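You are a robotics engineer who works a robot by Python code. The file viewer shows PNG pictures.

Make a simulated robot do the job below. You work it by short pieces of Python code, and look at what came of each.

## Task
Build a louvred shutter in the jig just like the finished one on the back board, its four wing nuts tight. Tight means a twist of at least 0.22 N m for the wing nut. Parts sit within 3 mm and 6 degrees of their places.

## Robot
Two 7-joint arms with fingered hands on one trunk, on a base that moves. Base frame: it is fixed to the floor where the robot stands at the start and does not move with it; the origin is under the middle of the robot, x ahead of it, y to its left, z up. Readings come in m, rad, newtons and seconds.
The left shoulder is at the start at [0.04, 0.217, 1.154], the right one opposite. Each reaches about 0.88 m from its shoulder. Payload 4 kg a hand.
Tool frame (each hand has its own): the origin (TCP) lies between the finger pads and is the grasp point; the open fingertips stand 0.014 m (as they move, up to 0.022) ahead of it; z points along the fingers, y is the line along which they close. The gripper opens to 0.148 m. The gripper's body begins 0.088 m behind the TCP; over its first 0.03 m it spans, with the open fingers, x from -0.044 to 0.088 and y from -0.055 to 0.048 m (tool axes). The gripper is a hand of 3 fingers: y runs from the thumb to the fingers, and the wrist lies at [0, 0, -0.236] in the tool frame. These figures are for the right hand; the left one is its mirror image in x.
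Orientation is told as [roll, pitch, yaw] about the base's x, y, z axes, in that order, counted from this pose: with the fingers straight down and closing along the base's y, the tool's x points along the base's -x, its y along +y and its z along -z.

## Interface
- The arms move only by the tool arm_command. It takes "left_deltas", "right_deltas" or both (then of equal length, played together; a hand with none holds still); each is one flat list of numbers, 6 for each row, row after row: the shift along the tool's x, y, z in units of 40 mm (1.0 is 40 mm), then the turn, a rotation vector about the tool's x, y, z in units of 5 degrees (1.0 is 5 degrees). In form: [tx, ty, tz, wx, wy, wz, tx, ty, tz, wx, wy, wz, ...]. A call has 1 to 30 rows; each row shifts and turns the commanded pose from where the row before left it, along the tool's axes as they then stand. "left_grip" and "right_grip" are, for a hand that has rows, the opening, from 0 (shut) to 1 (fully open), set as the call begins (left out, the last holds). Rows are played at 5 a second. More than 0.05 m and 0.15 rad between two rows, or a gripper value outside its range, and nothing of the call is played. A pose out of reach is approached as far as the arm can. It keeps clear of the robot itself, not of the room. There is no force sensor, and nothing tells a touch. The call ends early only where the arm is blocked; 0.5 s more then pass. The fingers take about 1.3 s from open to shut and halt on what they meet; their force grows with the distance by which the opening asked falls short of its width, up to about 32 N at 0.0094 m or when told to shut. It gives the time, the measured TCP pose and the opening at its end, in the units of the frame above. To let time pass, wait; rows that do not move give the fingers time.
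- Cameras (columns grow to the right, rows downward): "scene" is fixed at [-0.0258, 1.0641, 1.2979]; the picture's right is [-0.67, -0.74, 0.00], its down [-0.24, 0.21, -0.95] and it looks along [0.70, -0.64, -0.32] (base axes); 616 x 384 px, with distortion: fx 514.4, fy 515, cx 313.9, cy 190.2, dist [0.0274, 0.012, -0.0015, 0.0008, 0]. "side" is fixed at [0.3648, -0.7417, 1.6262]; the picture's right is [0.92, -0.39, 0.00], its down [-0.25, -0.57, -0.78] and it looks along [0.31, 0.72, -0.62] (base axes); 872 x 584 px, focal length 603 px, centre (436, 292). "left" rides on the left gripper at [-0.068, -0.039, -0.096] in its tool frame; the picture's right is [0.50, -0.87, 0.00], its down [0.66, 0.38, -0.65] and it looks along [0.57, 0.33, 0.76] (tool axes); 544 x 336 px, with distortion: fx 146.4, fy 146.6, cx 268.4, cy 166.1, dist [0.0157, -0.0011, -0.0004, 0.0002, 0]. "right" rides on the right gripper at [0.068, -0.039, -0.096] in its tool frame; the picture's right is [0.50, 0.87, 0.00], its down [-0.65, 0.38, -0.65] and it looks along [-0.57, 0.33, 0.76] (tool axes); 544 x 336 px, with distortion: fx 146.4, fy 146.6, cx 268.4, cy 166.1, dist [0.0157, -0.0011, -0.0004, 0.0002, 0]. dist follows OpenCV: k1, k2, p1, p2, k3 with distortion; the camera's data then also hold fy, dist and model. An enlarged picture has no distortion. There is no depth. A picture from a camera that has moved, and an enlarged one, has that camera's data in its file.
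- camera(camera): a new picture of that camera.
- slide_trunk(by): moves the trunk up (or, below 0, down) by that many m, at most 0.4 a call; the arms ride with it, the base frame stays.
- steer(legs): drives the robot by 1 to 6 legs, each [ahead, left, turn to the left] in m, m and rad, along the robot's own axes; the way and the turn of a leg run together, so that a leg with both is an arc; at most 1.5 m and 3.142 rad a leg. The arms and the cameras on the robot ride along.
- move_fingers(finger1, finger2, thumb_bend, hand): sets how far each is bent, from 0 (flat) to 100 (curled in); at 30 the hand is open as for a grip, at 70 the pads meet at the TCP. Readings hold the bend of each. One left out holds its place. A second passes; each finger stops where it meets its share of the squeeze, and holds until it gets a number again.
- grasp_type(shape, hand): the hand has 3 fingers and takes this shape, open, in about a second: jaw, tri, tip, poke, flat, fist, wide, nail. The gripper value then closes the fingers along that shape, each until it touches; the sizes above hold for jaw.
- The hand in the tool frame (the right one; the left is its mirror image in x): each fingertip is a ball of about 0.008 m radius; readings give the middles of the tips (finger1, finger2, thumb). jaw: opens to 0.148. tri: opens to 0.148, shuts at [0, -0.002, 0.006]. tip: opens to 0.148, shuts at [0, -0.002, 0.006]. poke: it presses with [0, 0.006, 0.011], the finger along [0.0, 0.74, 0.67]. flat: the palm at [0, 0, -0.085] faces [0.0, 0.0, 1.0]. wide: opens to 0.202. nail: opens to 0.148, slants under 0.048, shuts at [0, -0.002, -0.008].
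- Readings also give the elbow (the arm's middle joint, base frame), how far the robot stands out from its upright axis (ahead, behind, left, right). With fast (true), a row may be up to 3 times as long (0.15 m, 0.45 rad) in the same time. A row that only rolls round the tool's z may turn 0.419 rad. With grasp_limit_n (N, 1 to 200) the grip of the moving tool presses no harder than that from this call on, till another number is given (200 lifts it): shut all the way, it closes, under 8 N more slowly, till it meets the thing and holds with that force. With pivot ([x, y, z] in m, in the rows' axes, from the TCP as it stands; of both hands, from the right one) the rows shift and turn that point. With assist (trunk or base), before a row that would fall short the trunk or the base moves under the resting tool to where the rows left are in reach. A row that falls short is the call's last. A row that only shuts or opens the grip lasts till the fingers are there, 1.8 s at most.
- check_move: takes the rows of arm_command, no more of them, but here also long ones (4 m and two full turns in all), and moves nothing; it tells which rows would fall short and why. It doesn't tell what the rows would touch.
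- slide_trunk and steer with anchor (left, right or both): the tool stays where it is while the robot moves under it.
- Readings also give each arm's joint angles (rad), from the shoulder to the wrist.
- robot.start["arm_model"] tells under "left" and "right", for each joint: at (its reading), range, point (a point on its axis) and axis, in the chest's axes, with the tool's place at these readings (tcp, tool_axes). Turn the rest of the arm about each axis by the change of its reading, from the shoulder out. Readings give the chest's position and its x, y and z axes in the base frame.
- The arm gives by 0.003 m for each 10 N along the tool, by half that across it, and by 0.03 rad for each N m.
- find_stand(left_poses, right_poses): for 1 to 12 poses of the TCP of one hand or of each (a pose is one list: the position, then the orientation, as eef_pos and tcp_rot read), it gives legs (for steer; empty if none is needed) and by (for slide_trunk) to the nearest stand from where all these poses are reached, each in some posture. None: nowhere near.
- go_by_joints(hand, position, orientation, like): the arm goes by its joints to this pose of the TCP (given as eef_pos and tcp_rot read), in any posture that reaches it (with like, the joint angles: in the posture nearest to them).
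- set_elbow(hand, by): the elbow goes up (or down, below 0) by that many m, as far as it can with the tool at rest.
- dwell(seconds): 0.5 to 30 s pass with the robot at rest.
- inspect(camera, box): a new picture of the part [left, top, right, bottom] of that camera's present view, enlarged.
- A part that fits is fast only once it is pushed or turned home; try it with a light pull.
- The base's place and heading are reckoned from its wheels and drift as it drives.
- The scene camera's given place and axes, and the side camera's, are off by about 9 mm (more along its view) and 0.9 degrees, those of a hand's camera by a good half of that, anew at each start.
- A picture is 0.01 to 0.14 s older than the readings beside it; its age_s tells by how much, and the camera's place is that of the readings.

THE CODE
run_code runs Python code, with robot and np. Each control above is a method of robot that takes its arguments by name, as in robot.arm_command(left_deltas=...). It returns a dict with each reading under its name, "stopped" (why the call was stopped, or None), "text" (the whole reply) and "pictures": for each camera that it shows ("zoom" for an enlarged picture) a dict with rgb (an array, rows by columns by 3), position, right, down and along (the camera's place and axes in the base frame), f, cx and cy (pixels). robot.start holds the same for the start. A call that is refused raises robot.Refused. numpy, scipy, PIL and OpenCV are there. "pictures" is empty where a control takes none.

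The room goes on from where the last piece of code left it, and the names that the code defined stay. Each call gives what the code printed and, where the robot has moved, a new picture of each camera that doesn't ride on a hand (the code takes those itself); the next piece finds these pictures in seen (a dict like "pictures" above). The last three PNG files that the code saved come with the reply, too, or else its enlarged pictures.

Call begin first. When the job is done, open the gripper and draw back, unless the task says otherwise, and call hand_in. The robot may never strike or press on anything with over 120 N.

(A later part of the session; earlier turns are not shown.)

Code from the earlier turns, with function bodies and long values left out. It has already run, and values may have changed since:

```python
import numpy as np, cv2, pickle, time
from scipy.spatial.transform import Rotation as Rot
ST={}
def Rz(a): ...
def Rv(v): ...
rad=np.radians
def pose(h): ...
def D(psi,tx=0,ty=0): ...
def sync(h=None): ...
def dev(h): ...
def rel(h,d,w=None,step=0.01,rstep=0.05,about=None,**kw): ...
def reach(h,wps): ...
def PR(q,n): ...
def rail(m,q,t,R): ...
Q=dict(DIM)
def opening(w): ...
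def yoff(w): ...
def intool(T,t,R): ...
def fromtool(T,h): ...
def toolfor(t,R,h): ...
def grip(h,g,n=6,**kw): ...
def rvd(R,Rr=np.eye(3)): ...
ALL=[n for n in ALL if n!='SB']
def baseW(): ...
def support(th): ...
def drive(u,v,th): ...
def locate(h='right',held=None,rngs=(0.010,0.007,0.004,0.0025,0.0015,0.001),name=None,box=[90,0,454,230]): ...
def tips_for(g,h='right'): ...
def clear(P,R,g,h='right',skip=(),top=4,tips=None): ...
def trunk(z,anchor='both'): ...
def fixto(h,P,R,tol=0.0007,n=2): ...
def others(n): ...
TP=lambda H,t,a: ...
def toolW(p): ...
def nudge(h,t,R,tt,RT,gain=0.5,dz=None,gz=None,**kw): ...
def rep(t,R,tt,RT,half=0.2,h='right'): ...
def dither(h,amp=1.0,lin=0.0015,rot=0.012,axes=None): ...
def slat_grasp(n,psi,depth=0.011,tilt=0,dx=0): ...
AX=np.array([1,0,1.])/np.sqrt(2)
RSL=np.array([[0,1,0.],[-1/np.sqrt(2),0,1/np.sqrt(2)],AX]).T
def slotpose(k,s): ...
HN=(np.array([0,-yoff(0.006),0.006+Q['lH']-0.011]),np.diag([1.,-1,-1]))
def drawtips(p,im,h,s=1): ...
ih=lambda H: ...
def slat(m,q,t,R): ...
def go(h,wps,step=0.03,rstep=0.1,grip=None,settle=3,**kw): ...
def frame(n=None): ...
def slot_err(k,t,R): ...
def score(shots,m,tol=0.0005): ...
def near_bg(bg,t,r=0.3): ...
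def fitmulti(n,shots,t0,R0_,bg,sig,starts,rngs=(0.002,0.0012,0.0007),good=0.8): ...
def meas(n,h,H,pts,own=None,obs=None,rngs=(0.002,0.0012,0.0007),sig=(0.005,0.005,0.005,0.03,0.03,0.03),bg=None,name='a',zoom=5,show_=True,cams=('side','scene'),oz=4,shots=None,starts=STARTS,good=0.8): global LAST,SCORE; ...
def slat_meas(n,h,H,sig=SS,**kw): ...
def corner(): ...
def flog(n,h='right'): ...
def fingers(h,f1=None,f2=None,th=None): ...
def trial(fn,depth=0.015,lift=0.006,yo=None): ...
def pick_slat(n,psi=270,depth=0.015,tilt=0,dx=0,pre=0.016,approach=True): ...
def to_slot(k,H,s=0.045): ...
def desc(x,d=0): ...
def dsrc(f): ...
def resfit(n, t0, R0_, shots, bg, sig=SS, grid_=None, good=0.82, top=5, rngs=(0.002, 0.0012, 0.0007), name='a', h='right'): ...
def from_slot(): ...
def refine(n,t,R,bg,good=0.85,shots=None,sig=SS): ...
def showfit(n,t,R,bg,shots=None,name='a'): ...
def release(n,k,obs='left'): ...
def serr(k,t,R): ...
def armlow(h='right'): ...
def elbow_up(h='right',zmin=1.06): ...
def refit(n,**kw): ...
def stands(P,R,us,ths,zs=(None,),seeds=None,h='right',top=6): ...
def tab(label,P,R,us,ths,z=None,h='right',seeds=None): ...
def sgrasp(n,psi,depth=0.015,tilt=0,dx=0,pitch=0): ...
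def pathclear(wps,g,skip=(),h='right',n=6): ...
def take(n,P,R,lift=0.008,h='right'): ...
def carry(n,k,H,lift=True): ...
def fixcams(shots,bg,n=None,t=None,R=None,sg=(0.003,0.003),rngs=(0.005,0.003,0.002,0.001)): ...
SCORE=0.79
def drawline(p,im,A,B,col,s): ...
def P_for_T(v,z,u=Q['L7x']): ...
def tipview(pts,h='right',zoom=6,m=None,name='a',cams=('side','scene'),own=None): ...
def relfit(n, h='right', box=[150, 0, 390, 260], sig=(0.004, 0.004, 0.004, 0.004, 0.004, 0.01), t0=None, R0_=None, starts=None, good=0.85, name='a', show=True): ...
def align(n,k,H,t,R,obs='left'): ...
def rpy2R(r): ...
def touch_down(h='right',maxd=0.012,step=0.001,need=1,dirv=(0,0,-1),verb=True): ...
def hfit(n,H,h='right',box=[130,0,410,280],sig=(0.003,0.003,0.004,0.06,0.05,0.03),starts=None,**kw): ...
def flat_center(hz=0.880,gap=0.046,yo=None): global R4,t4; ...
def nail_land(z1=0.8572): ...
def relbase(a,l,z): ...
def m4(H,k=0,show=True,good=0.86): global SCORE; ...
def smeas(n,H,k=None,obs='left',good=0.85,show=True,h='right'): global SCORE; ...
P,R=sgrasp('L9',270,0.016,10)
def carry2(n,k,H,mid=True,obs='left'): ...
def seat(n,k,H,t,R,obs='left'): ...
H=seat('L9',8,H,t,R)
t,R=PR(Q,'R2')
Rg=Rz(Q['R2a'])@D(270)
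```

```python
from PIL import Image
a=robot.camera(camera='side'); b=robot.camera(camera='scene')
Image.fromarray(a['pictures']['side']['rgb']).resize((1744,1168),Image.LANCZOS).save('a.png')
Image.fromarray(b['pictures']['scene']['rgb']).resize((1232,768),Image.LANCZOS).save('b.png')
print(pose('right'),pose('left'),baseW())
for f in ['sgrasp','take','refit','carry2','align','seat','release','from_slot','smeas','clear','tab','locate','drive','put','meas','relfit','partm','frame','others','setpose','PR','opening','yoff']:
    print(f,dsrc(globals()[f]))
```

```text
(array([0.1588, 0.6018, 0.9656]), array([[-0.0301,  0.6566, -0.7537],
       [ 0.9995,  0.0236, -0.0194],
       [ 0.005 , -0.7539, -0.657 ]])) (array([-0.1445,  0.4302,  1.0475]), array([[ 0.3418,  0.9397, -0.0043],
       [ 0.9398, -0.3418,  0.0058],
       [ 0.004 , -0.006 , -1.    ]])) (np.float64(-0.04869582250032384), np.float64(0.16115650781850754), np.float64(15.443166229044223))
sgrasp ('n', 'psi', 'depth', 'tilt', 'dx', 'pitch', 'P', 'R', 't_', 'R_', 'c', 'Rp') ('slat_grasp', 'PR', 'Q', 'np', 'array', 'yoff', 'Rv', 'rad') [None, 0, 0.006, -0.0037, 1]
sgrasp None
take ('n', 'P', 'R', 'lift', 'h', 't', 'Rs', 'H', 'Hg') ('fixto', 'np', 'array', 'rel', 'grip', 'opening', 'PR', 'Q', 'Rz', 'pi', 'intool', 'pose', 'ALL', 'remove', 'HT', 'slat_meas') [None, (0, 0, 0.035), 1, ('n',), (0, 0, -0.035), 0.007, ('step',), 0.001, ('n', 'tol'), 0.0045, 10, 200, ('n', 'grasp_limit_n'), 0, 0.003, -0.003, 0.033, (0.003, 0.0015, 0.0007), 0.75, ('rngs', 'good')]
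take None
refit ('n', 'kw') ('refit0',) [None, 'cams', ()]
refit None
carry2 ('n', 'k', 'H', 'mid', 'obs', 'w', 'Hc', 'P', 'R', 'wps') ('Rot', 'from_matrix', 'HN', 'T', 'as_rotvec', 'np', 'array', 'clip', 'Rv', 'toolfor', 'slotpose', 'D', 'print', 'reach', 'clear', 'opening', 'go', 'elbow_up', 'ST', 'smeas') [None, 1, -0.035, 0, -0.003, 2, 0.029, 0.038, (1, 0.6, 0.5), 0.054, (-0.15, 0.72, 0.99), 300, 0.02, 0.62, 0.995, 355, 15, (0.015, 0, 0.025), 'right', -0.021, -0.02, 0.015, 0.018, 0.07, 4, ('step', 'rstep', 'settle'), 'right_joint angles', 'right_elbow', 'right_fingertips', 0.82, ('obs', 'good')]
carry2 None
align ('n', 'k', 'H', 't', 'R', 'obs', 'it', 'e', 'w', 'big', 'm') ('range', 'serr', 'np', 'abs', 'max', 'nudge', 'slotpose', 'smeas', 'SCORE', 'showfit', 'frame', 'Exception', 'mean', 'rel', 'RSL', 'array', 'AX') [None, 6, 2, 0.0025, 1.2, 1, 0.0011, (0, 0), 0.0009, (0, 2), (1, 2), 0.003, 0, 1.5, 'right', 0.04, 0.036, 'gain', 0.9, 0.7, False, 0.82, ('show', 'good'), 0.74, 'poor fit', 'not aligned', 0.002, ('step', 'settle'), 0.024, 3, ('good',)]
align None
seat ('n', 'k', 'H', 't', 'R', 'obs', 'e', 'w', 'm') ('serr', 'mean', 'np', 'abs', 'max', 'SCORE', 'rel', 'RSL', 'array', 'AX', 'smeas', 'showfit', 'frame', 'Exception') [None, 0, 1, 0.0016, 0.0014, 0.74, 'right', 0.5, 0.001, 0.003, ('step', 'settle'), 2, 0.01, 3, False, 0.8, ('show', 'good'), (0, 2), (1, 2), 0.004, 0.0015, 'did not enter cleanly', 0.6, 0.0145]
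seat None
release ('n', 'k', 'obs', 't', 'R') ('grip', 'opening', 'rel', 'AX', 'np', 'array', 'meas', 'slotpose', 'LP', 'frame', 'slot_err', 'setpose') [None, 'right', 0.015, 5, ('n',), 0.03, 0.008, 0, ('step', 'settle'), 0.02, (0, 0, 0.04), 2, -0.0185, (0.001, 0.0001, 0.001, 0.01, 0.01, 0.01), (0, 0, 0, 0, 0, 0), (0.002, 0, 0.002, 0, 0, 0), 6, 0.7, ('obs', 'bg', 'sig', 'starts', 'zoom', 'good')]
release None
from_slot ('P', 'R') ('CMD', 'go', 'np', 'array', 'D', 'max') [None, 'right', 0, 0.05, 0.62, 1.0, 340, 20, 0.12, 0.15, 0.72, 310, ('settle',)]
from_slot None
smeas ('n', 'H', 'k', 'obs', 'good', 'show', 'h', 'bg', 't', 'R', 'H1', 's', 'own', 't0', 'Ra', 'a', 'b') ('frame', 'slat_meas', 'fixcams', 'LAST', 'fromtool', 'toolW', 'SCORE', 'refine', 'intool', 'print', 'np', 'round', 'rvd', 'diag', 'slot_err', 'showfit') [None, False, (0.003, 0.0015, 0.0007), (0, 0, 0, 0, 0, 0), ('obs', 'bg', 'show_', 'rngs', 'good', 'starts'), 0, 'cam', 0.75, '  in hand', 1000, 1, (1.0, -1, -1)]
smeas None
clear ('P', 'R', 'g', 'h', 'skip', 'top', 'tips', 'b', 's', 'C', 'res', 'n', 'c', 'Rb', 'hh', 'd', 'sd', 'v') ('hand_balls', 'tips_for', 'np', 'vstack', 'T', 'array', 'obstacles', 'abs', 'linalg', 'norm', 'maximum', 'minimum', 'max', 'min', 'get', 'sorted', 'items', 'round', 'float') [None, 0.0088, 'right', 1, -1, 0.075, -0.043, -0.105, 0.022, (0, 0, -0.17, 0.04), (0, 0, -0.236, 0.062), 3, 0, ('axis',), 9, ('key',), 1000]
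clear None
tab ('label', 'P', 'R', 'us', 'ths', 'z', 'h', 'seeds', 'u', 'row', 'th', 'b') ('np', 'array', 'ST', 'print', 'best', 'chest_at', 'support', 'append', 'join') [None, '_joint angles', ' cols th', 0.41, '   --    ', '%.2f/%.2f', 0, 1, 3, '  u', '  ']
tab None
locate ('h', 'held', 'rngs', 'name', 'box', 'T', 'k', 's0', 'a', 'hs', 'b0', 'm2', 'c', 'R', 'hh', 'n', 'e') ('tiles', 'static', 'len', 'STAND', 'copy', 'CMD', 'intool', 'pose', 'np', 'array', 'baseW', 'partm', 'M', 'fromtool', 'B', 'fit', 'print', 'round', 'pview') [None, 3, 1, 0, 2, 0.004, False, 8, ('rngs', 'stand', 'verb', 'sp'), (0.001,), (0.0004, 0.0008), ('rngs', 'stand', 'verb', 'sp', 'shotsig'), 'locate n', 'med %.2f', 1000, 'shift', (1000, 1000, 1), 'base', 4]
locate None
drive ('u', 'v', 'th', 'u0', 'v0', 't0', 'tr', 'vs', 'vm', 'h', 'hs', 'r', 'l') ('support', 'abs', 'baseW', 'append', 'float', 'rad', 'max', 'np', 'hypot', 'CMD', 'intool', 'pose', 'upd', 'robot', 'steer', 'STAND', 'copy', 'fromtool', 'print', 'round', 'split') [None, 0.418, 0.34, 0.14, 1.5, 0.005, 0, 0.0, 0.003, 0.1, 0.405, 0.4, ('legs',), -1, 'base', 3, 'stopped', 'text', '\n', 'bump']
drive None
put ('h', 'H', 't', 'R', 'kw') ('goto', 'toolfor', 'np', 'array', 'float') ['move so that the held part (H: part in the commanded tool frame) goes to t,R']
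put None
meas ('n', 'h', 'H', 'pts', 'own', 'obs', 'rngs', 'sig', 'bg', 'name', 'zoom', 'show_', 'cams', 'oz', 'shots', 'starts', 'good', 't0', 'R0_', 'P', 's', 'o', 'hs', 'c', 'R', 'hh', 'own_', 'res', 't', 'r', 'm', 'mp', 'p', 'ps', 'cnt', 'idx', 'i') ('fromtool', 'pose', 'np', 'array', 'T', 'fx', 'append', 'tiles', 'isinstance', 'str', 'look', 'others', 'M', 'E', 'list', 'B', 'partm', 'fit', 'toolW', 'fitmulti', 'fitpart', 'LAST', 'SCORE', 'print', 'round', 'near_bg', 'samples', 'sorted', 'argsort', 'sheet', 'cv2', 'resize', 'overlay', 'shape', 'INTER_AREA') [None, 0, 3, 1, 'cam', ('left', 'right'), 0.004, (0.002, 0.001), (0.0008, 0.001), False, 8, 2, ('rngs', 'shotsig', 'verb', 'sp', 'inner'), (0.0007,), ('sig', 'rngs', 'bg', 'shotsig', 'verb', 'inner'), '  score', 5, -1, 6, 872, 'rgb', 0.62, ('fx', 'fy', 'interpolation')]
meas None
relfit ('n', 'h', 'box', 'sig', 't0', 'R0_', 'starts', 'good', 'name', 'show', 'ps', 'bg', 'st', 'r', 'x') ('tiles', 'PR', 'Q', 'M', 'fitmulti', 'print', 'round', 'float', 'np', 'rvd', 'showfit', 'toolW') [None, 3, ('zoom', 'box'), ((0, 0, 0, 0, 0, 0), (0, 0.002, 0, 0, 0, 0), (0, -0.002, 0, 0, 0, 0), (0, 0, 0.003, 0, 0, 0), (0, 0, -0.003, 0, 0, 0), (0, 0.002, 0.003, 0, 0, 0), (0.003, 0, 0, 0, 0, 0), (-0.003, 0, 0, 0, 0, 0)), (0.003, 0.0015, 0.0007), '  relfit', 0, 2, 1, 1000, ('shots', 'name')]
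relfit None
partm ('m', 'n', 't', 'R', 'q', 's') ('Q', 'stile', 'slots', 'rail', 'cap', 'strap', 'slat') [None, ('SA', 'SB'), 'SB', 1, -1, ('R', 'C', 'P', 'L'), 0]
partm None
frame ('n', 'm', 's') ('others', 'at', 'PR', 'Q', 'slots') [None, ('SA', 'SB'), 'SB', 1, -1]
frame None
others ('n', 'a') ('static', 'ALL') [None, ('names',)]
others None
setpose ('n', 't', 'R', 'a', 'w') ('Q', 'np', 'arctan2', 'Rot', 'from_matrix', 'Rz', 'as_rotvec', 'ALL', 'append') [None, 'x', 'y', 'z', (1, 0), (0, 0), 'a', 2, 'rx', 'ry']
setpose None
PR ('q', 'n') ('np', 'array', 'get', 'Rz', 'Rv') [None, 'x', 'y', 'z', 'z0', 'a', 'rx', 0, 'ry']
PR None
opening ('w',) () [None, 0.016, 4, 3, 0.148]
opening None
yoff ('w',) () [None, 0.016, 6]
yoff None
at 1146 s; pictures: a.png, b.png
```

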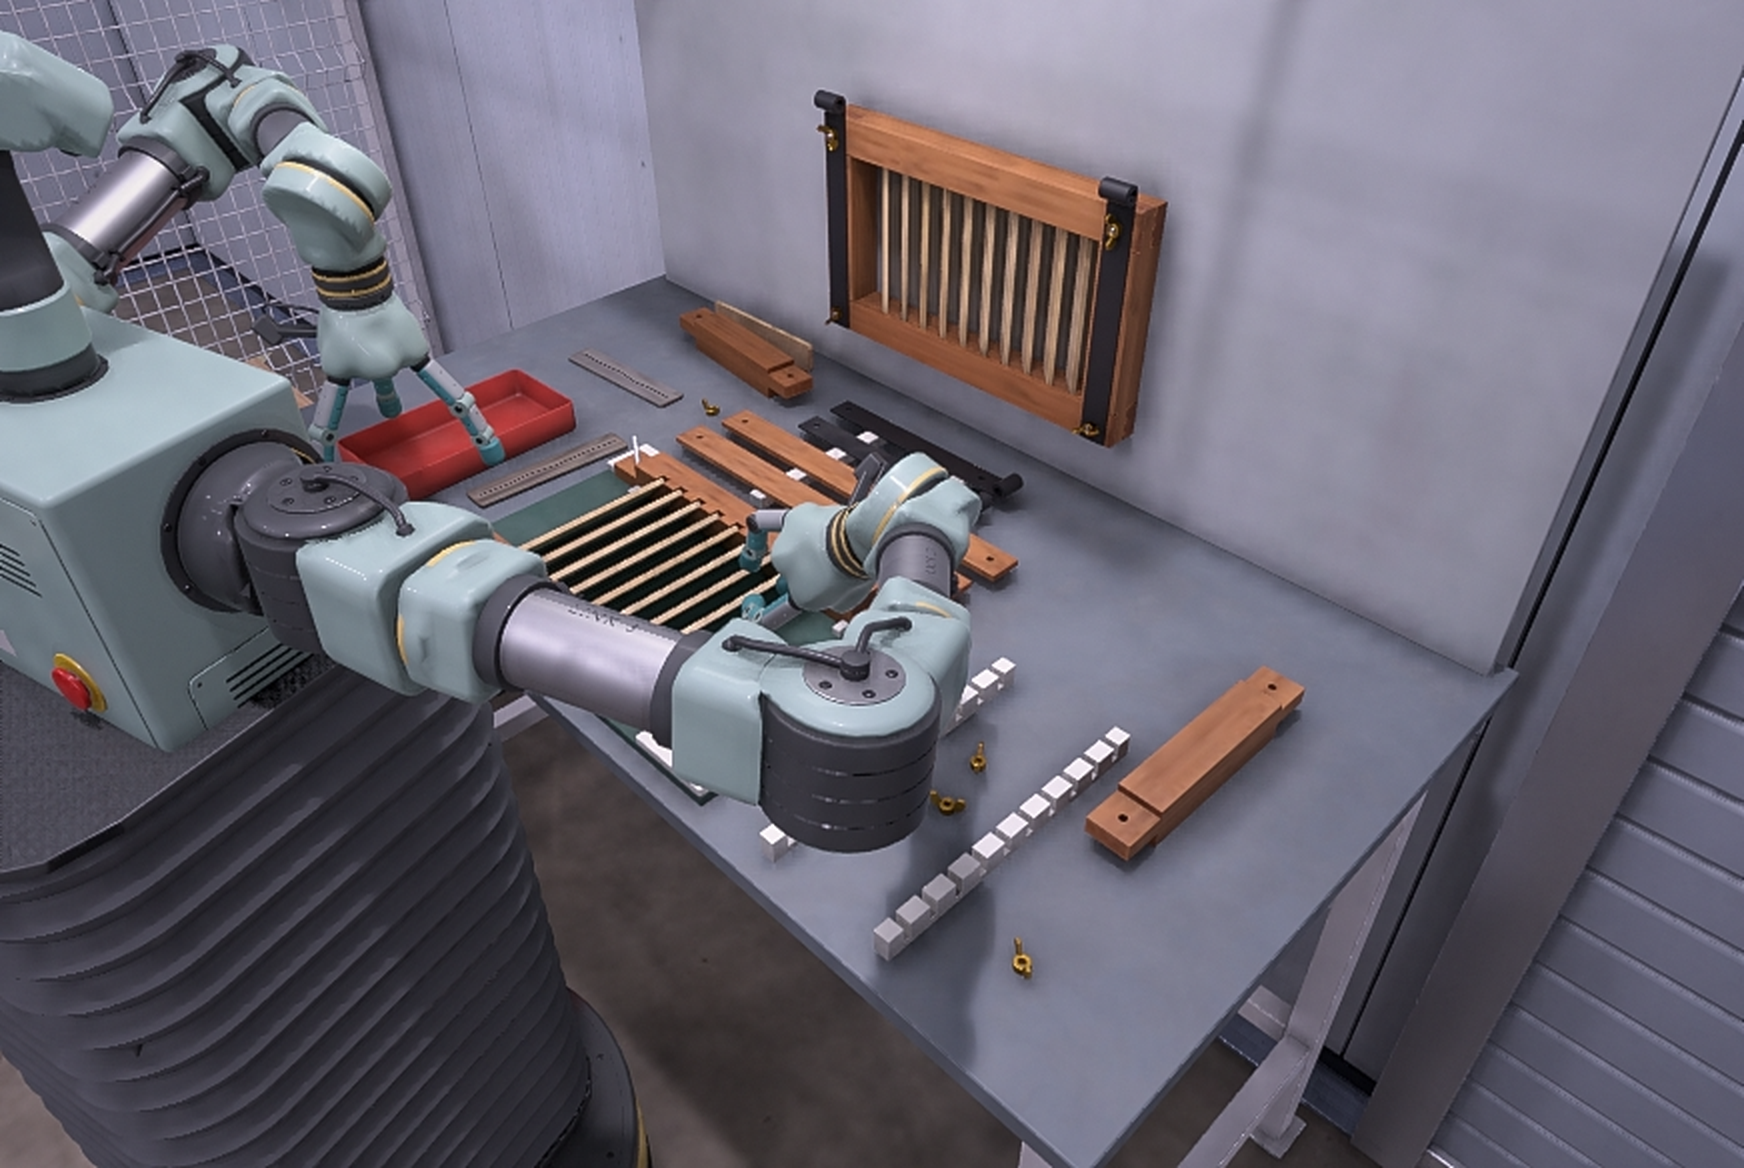

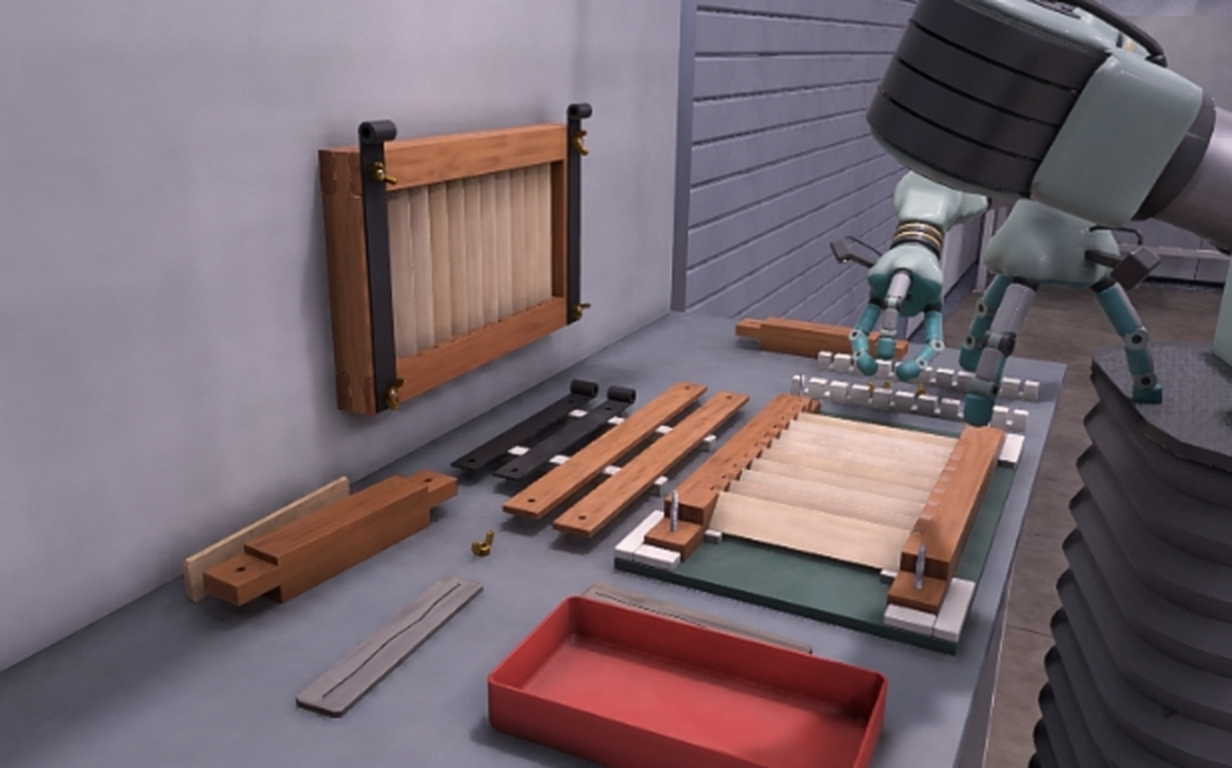

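```python
def bgrasp(n,psi,zc,w,tilt=0,dx=0,t=None,R=None):
    """grasp across the local y of part n; ball centres zc above the part's origin; tilt about the part's length"""
    if t is None: t,R=PR(Q,n)
    a=np.degrees(np.arctan2(R[1,0],R[0,0]))
    cands=[a+90,a-90]
    ps=min(cands,key=lambda c:abs((c-psi+180)%360-180))
    Rt=D(ps)
    Rt=Rt@Rv(np.array([rad(tilt),0,0]))
    c=t+R@np.array([dx,0,zc])
    P=c+Rt@np.array([0,yoff(w),-0.006])
    return P,Rt
print(yoff(0.043),opening(0.043),opening(0.052))
print(np.round(tips_for(opening(0.043)),4),np.round(tips_for(opening(0.052)),4))
for tilt in (-10,0,10):
    P,R=bgrasp('R2',270,0.030,0.043,tilt)
    print(tilt,np.round(P,4),np.round(R[:,2],3),clear(P,R,opening(0.052)),clear(P,R,opening(0.05),skip=('R2',)))
Ps,Rs=sgrasp('L10',270,0.016,20); print(np.round(Ps,4),np.round(Rs[:,2],3))
```

```text
0.009833333333333333 0.42342342342342343 0.5045045045045046
[[ 0.0341  0.0197  0.006 ]
 [-0.0341  0.0197  0.006 ]
 [ 0.     -0.0393  0.006 ]] [[ 0.0393  0.0227  0.006 ]
 [-0.0393  0.0227  0.006 ]
 [ 0.     -0.0453  0.006 ]]
-10 [-0.3337  0.9705  0.8871] [-0.02  -0.172 -0.985] [('L10', -3.0), ('R2', 2.8), ('wall', 5.8), ('model', 8.8)] [('L10', -2.2), ('wall', 5.8), ('model', 8.8), ('modelnuts', 10.2)]
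0 [-0.3339  0.9693  0.8855] [ 0.  0. -1.] [('R2', 3.3), ('L10', 3.6), ('modelnuts', 12.4), ('model', 18.8)] [('L10', 4.1), ('modelnuts', 12.4), ('model', 18.8), ('bench', 21.7)]
10 [-0.334   0.9684  0.8837] [ 0.02   0.172 -0.985] [('R2', 2.8), ('L10', 9.6), ('bench', 16.0), ('modelnuts', 19.0)] [('L10', 10.5), ('bench', 16.1), ('modelnuts', 19.0), ('model', 34.3)]
[-0.3594  1.0302  0.8767] [-0.002  0.342 -0.94 ]
at 1146 s; pictures: none, as the robot has not moved
```

```python
Pg,Rg=bgrasp('R2',270,0.028,0.043,8)
tR2,RR2=PR(Q,'R2')
Hn=intool((Pg,Rg),tR2,RR2)
print(Hn)
def railpose(side,dz=0,a=90): return np.array([side*0.1981,0.5997,0.8617+dz]),Rz(rad(a))
Pp,Rp=toolfor(*railpose(-1),Hn)
print(np.round(Pp,4),np.round(Rp,3))
us=[-0.33,-0.29,-0.25,-0.2]; ths=[45,55,65]
tab('pick',Pg,Rg,us,ths)
tab('L10',Ps,Rs,us,ths)
tab('place',Pp,Rp,us,ths)
tab('place',Pp,Rp,[-0.33,-0.25,-0.15,-0.05],[0,15,30])
print(ST['right_joint angles'],ST['left_joint angles'],ST['right_elbow'])
```

```text
(array([ 0.    , -0.0059,  0.0337]), array([[ 1.    , -0.    ,  0.    ],
       [-0.    , -0.9903, -0.1392],
       [ 0.    ,  0.1392, -0.9903]]))
[-0.1875  0.5997  0.8943] [[ 0.     0.99  -0.139]
 [ 1.    -0.     0.   ]
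 [ 0.    -0.139 -0.99 ]]
pick  cols th [45, 55, 65]
  u -0.33 0.82/0.91  0.73/1.18  0.77/1.37
  u -0.29 0.79/0.82  0.75/1.12  0.69/1.34
  u -0.25 0.65/0.68  0.78/1.04  0.68/1.28
  u -0.2 0.27/0.30  0.81/0.90  0.71/1.19
L10  cols th [45, 55, 65]
  u -0.33 0.68/0.71  0.71/1.04  0.65/1.26
  u -0.29 0.52/0.55  0.73/0.97  0.62/1.22
  u -0.25    --      0.76/0.86  0.63/1.15
  u -0.2    --      0.63/0.66  0.67/1.03
place  cols th [45, 55, 65]
  u -0.33    --         --         --    
  u -0.29    --         --         --    
  u -0.25    --         --         --    
  u -0.2    --         --         --    
place  cols th [0, 15, 30]
  u -0.33 0.44/2.07  0.28/2.24  0.11/2.40
  u -0.25 0.51/2.01  0.33/2.18  0.14/2.37
  u -0.15 0.62/1.84  0.49/2.02  0.28/2.23
  u -0.05 0.35/1.57  0.66/1.77  0.51/2.00
[1.529, 1.588, -1.693, 2.042, -1.169, 1.117, -1.492] [1.885, 0.262, -1.429, 2.295, -1.798, 1.864, 2.41] [0.526, -0.3151, 1.165]
at 1146 s; pictures: none, as the robot has not moved
```

```python
sync()
from_slot()
print(pose('right'),ST['right_elbow'],ST['right_joint angles'])
print('left tuck',relbase(0.33,0.38,1.03))
```

```text
(array([0.2793, 0.7199, 0.9978]), array([[ 0.7644,  0.6448,  0.0008],
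       [ 0.6448, -0.7643, -0.0072],
       [-0.004 ,  0.006 , -1.    ]])) [0.606, -0.2193, 1.2094] [1.803, 1.239, -1.681, 1.679, -2.178, 2.059, -0.688]
left tuck [-0.5028  0.3781  1.03  ]
at 1149 s; pictures: scene, side
```

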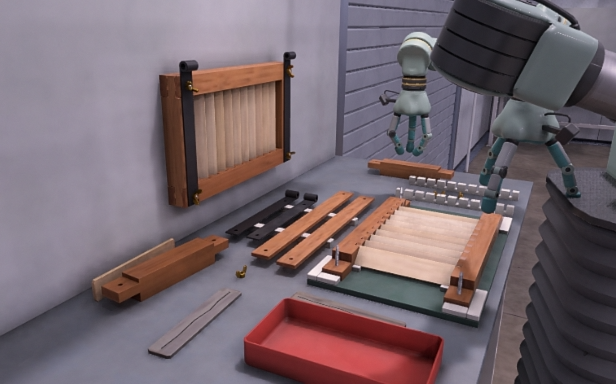

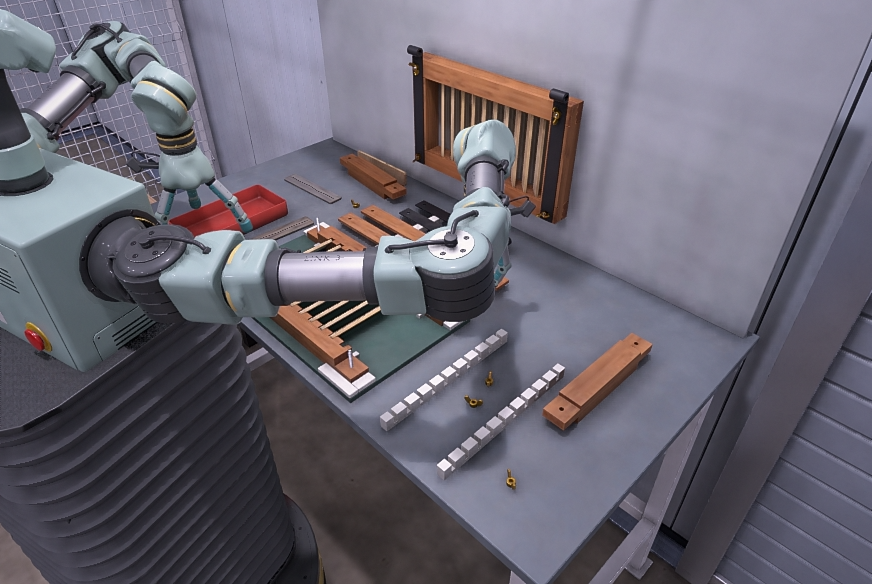

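```python
wl=[(relbase(0.33,0.38,1.03),D(0))]
wr=[(relbase(0.32,-0.48,1.0),D(262))]
print(reach('left',wl),reach('right',wr))
go('left',wl); go('right',wr)
print(ST['right_elbow'],ST['right_joint angles'],ST['left_elbow'],ST['left_joint angles'])
drive(-0.29,0.41-support(55),55)
_=locate('right',name='a')
print(pose('right'))
```

```text
(True, 'every row is in reach') (True, 'every row is in reach')
[0.5277, -0.318, 1.1833] [1.78, 1.588, -1.569, 2.077, -2.244, 2.189, 0.138] [-0.1223, 0.6395, 1.211] [1.99, 1.393, -1.698, 2.243, -2.087, 2.169, 1.417]
base [-0.295  0.176 55.092] None []
locate n 942 med 0.23 shift [ 3.31 -1.39  0.21] base [-0.292   0.1749 55.3004]
(array([-0.2764,  0.751 ,  0.9982]), array([[ 0.8518,  0.5238,  0.005 ],
       [ 0.5239, -0.8518, -0.0005],
       [ 0.004 ,  0.003 , -1.    ]]))
at 1161 s; pictures: scene, side, a.png
```

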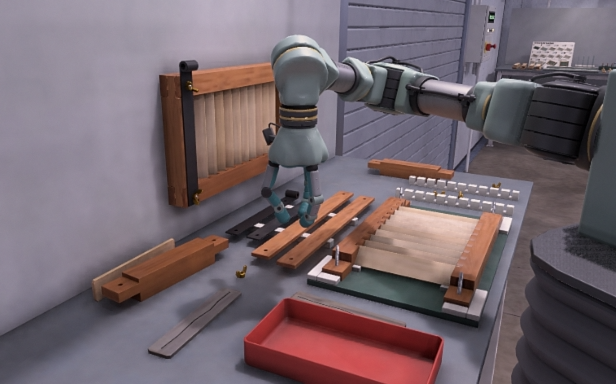

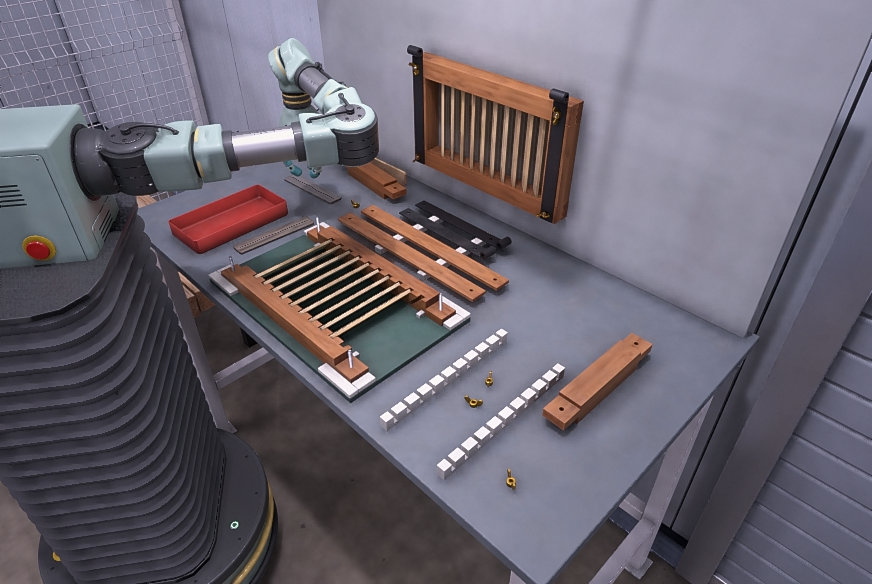

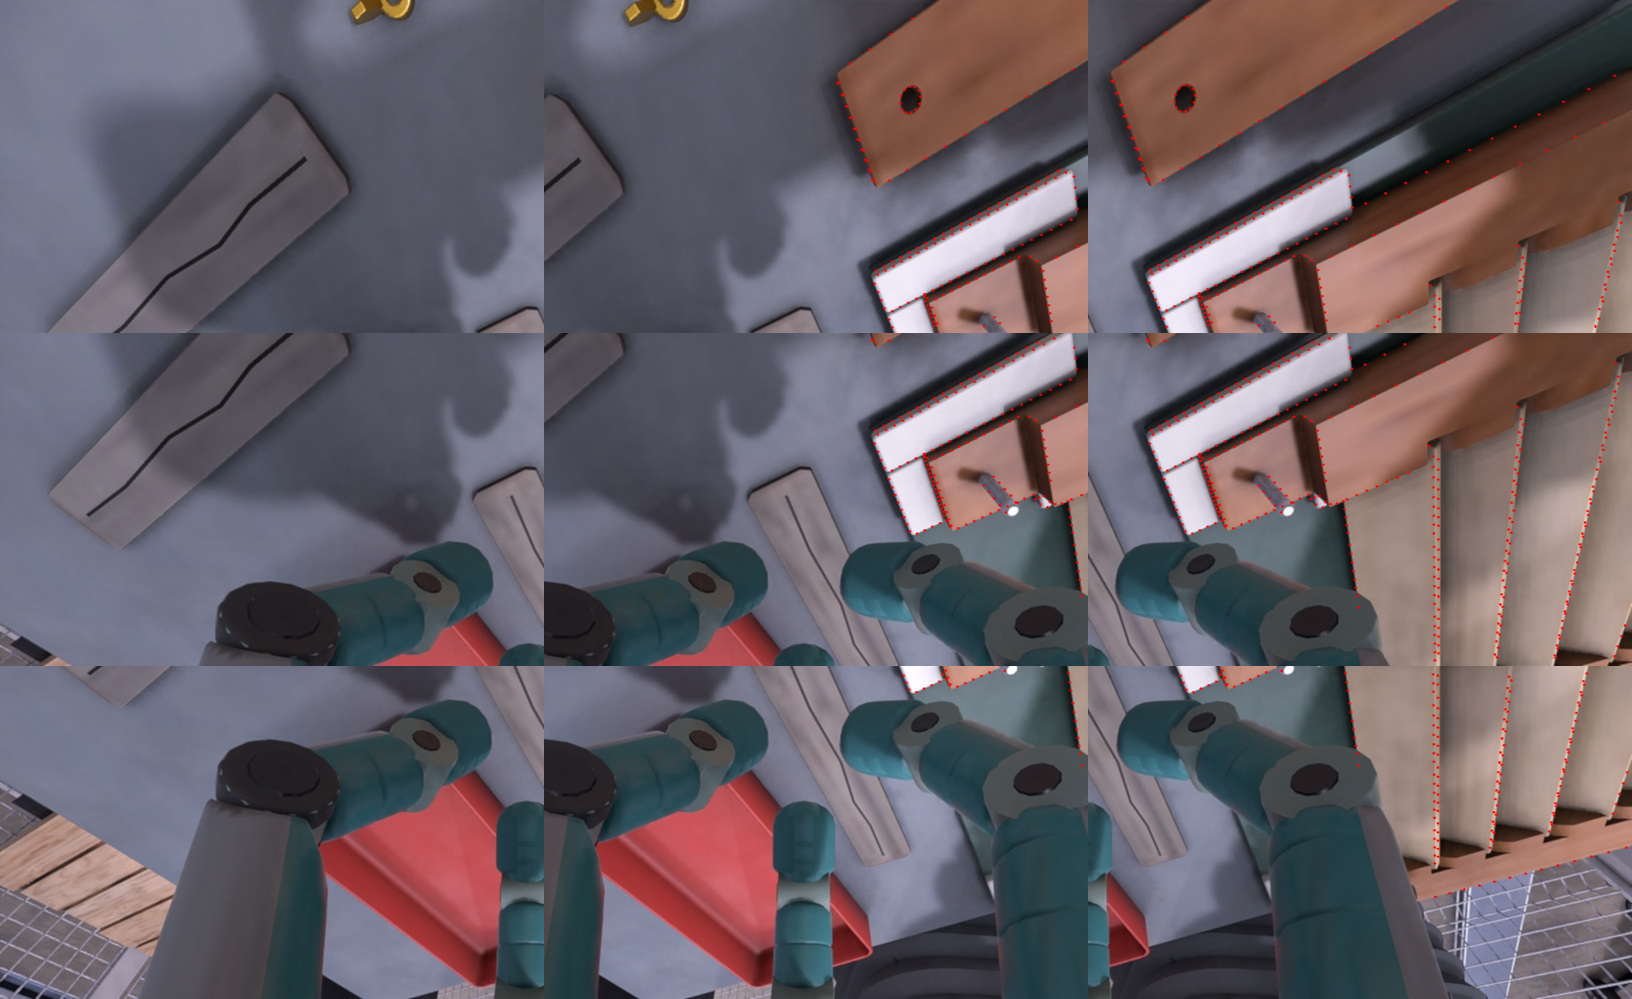

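```python
g0=opening(0.053)
Pg,Rg=bgrasp('R2',270,0.028,0.043,8)
wps=[(np.array([-0.335,0.90,0.98]),Rg),(Pg-Rg[:,2]*0.05,Rg)]
print(reach('right',wps),pathclear(wps,g0))
go('right',wps,grip=g0)
print(ST['right_elbow'],ST['right_joint angles'])
fixto('right',*wps[-1])
t,R,T=relfit('R2',box=[130,0,410,280])
print(t,rvd(R),PR(Q,'R2')[0],np.degrees(Q['R2a']))
```

```text
(True, 'every row is in reach') [('modelnuts', 20.7), ('R2', 27.2), ('model', 36.9), ('tray', 82.0)]
[0.6218, 0.404, 1.1695] [1.527, 1.222, -1.536, 1.187, -2.264, 1.796, 0.485]
fixto [-0.6 -1.   0. ] [-3.2  1.4  3.9]
  relfit [0.91] [ 2.4 -0.4  0.9] [-0.03 -0.44 -0.01]
[-0.3303  0.9786  0.8504] [-0.01 -0.44 -6.69] [-0.3327  0.9791  0.8495] -6.686704121571695
at 1165 s; pictures: scene, side, a.png
```

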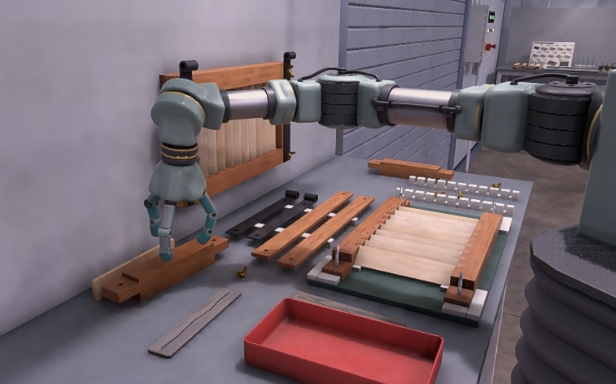

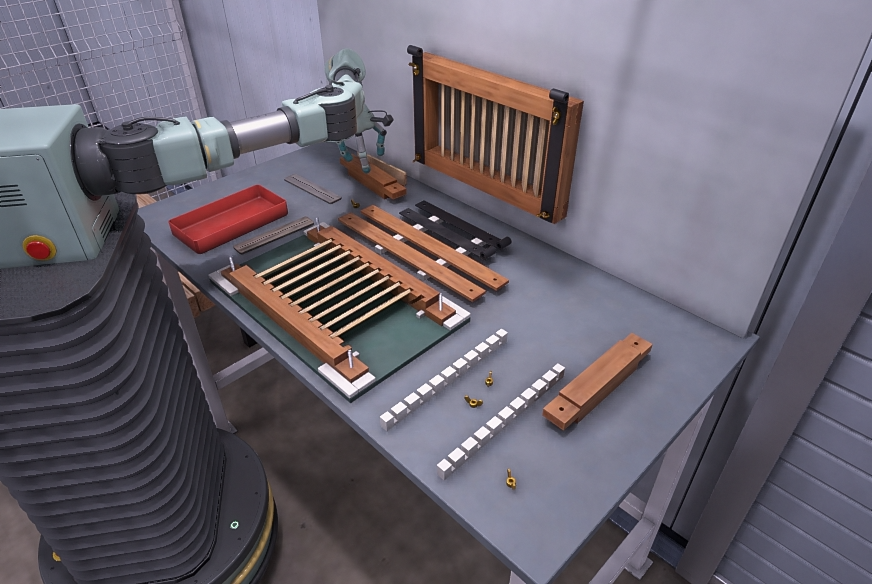

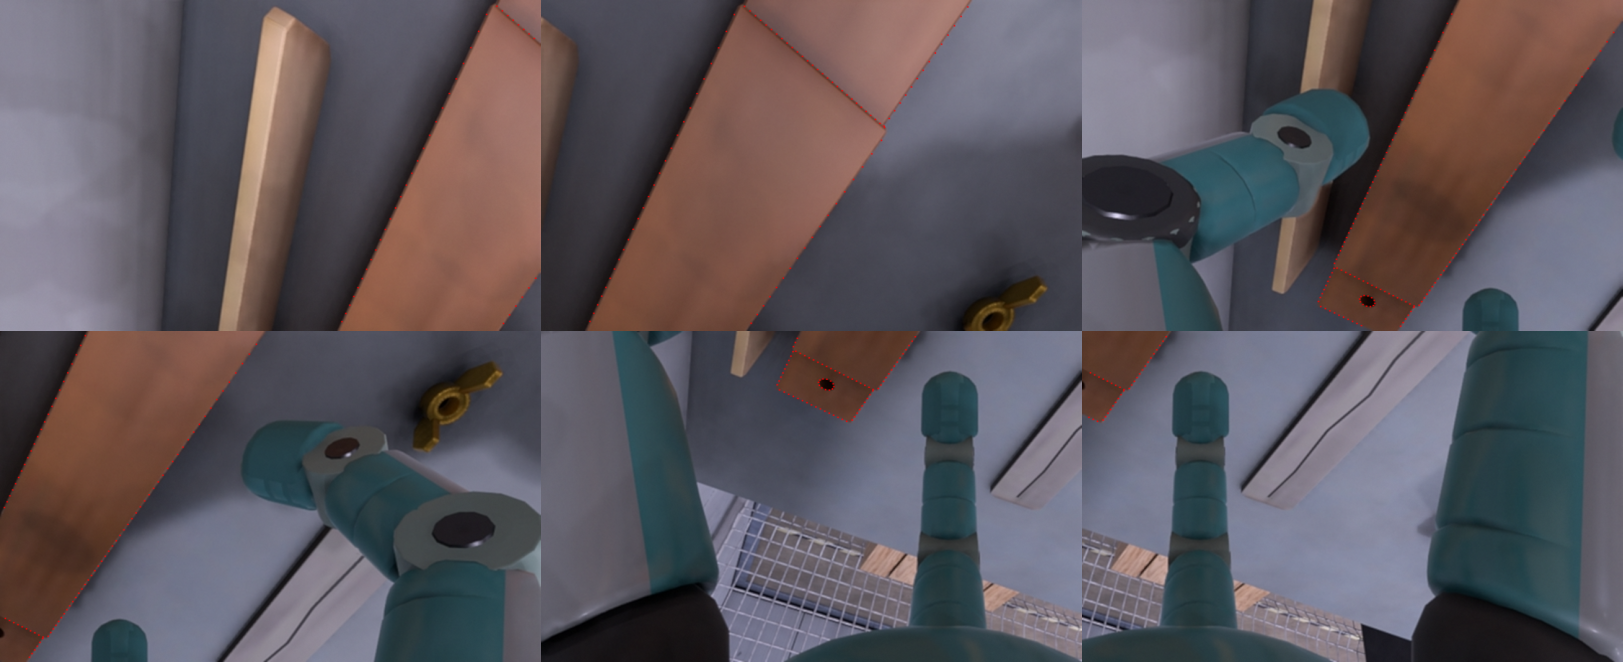

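```python
Pg,Rg=bgrasp('R2',270,0.028,0.043,8,t=np.array([t[0],t[1],0.8500]),R=Rz(Q['R2a']))
f0=np.array(list(ST['right_fingertips'].values())) if isinstance(ST['right_fingertips'],dict) else np.array(ST['right_fingertips'])
print(f0)
go('right',[(Pg-Rg[:,2]*0.025,Rg)],step=0.009)
fixto('right',Pg-Rg[:,2]*0.025,Rg,n=1)
rel('right',Rg[:,2]*0.025,step=0.006)
print(pose('right')[0]-Pg,ST['right_fingertips'])
tipview([Pg+np.array([0.06,0.07,0.03]),Pg-np.array([0.06,0.03,0.03])],own=[130,0,410,280])
```

```text
[[ 0.0401  0.023   0.0065]
 [-0.0404  0.0225  0.0056]
 [-0.0005 -0.046   0.0064]]
fixto [-1.  -0.2 -0.2] [-3.4  0.4 -6.1]
[0.0008 0.0008 0.0023] [[0.0401, 0.023, 0.0065], [-0.0404, 0.0225, 0.0056], [-0.0005, -0.046, 0.0064]]
Traceback (most recent call last):
  File "code190", line 8, in <module>
    tipview([Pg+np.array([0.06,0.07,0.03]),Pg-np.array([0.06,0.03,0.03])],own=[130,0,410,280])
    ~~~~~~~^^^^^^^^^^^^^^^^^^^^^^^^^^^^^^^^^^^^^^^^^^^^^^^^^^^^^^^^^^^^^^^^^^^^^^^^^^^^^^^^^^^
  File "code137", line 12, in tipview
    if own is not None: ps+=look(h,own,zoom=4)
                            ~~~~^^^^^^^^^^^^^^
ValueError: operands could not be broadcast together with shapes (1,4) (3,)
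at 1169 s; pictures: scene, side, 2914_zoom.png, 2915_zoom.png, 2916_zoom.png
```

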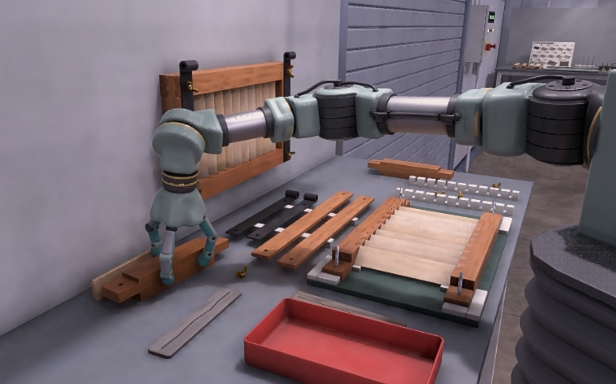

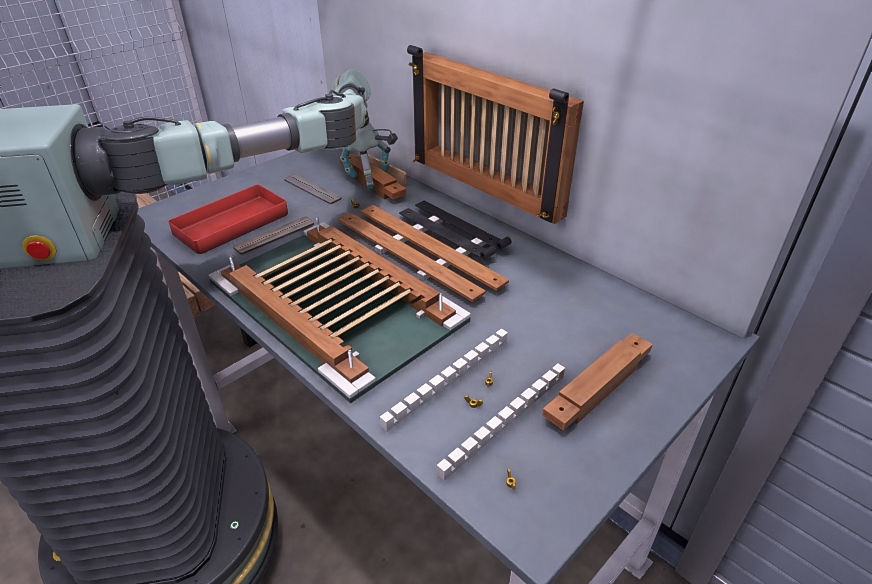

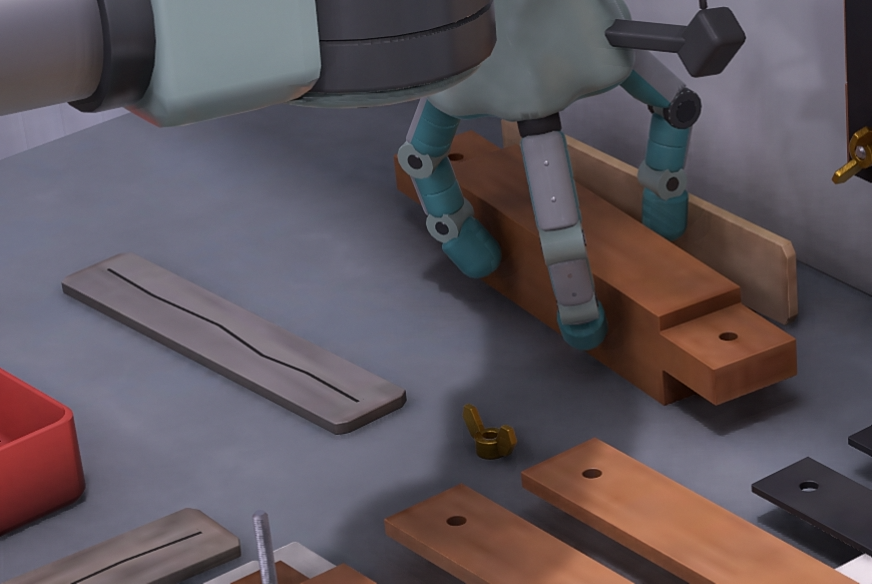

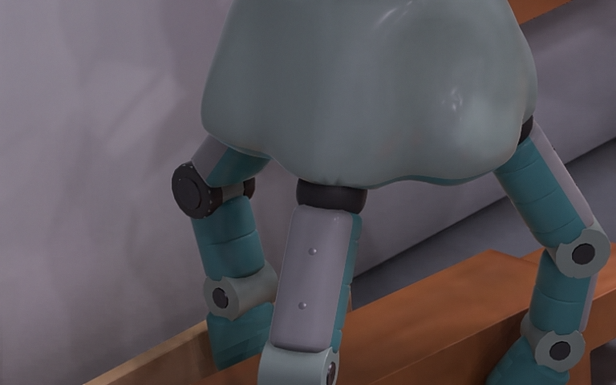

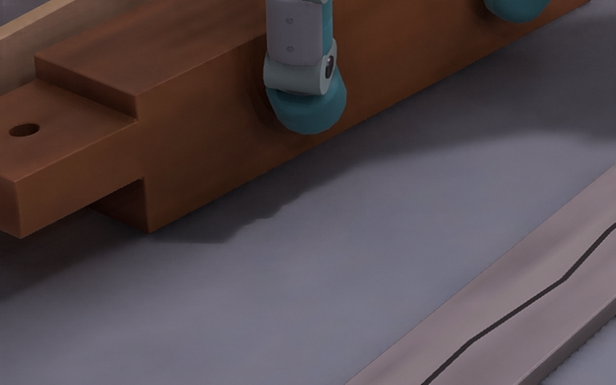

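```python
rel('right',(0,0,-0.002))
print(pose('right')[0]-Pg)
grip('right',opening(0.038),n=10,grasp_limit_n=200)
print(ST['right_fingertips'],{k:v for k,v in ST.items() if 'right' in k and ('open' in k or 'grip' in k)})
rel('right',(0,0,0.008),step=0.004)
print(ST['right_fingertips'])
if 'R2' in ALL: ALL.remove('R2')
tR2,RR2=PR(Q,'R2')
H=intool((Pg,Rg),np.array([t[0],t[1],0.85]),RR2)
tt,RT=fromtool(pose('right'),H)
pts=[tt+RT@np.array([x,0,0.025]) for x in (-0.1,0,0.1)]
t,R=meas('R2','right',H,pts,own=('right',[130,0,410,280]),sig=(0.005,0.005,0.005,0.15,0.05,0.03))
print(t,rvd(R),SCORE)
```

```text
[ 0.0004  0.0014 -0.    ]
grip 0.0562 [[0.0291, 0.0195, 0.0053], [-0.0278, 0.0193, 0.0046], [0.0, -0.0381, 0.0059]] [-0.6  0.9 -0. ] [2.8 0.7 0.2]
[[0.0291, 0.0195, 0.0053], [-0.0278, 0.0193, 0.0046], [0.0, -0.0381, 0.0059]] {'right_opening': 0.0562}
[[0.0301, 0.0199, 0.0066], [-0.0285, 0.0186, 0.0061], [-0.0003, -0.0371, 0.0071]]
  score [np.float64(0.81), np.float64(0.66)]
[-0.3318  0.9813  0.8523] [ 3.03 -0.24 -6.85] 0.8099802676143472
at 1174 s; pictures: scene, side, a.png
```

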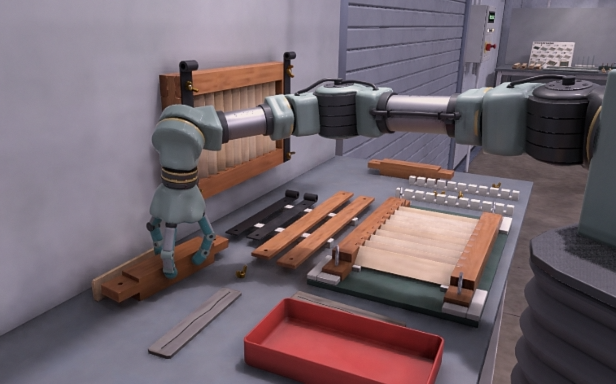

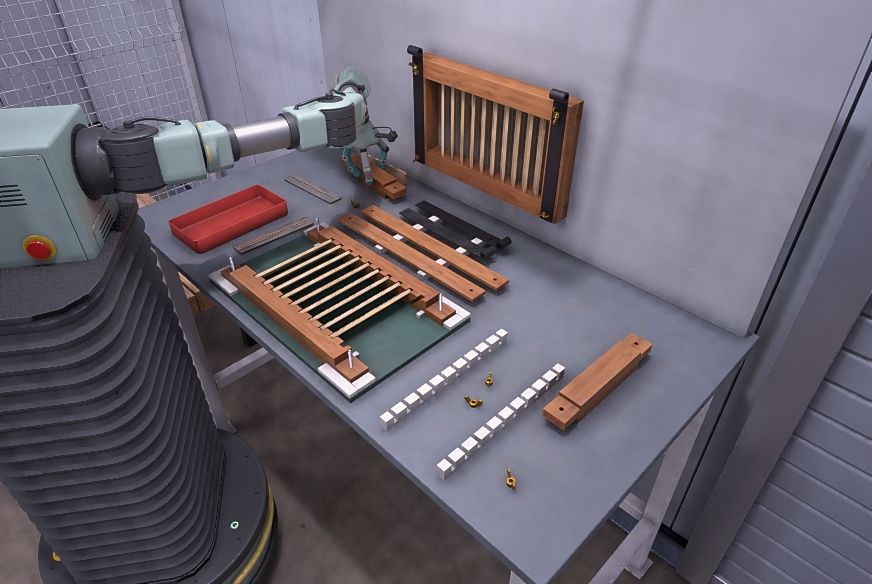

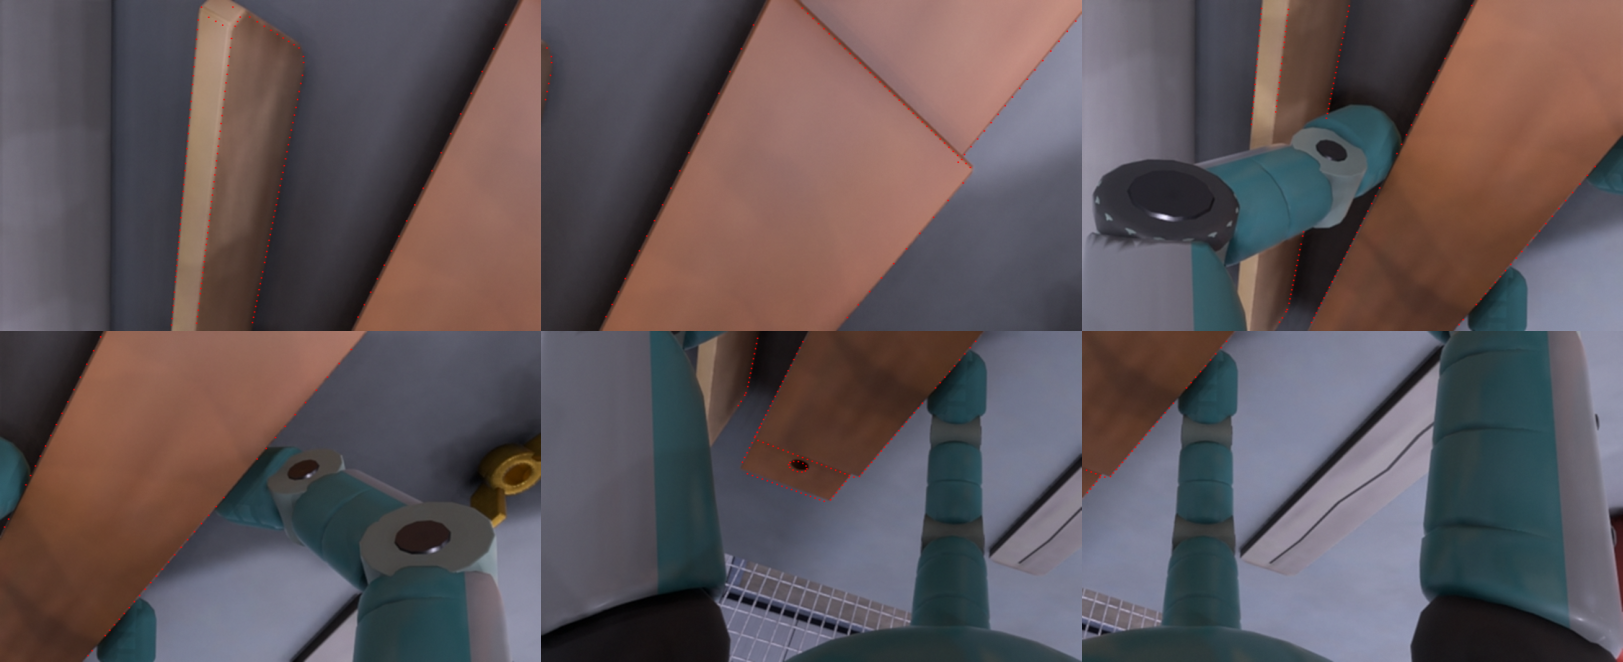

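```python
print(pose('right')[0]-Pg)
H=intool(pose('right'),t,R); print(np.round(H[0],4),rvd(H[1]@np.diag([1,-1,-1.])))
grip('right',opening(0.0355),n=6,grasp_limit_n=200)
rel('right',(0,0,0.008),step=0.004)
print(pose('right')[0]-Pg,ST['right_fingertips'])
t,R=meas('R2','right',H,pts,own=('right',[130,0,410,280]),sig=(0.005,0.005,0.005,0.15,0.05,0.03),good=0.8)
H=intool(pose('right'),t,R); print(t,rvd(R),np.round(H[0],4),rvd(H[1]@np.diag([1,-1,-1.])))
```

```text
[ 0.0009 -0.0003  0.0071]
[-0.0027 -0.008   0.0388] [-4.92  0.1   0.39]
grip 0.0539 [[0.0271, 0.0173, 0.0048], [-0.0272, 0.0177, 0.0051], [0.0, -0.0371, 0.0073]] [-0.5 -0.9 -1.3] [2.8 0.7 0.2]
[0.0022 0.0009 0.015 ] [[0.0275, 0.0193, 0.0054], [-0.0271, 0.0181, 0.0057], [0.0, -0.0371, 0.0073]]
  score [np.float64(0.81), np.float64(0.8), np.float64(0.79), np.float64(0.72), np.float64(0.68)]
[-0.3316  0.9821  0.8601] [ 4.34 -1.05 -6.77] [-0.0037 -0.0074  0.0388] [-3.57  0.82  0.27]
at 1178 s; pictures: scene, side, a.png
```

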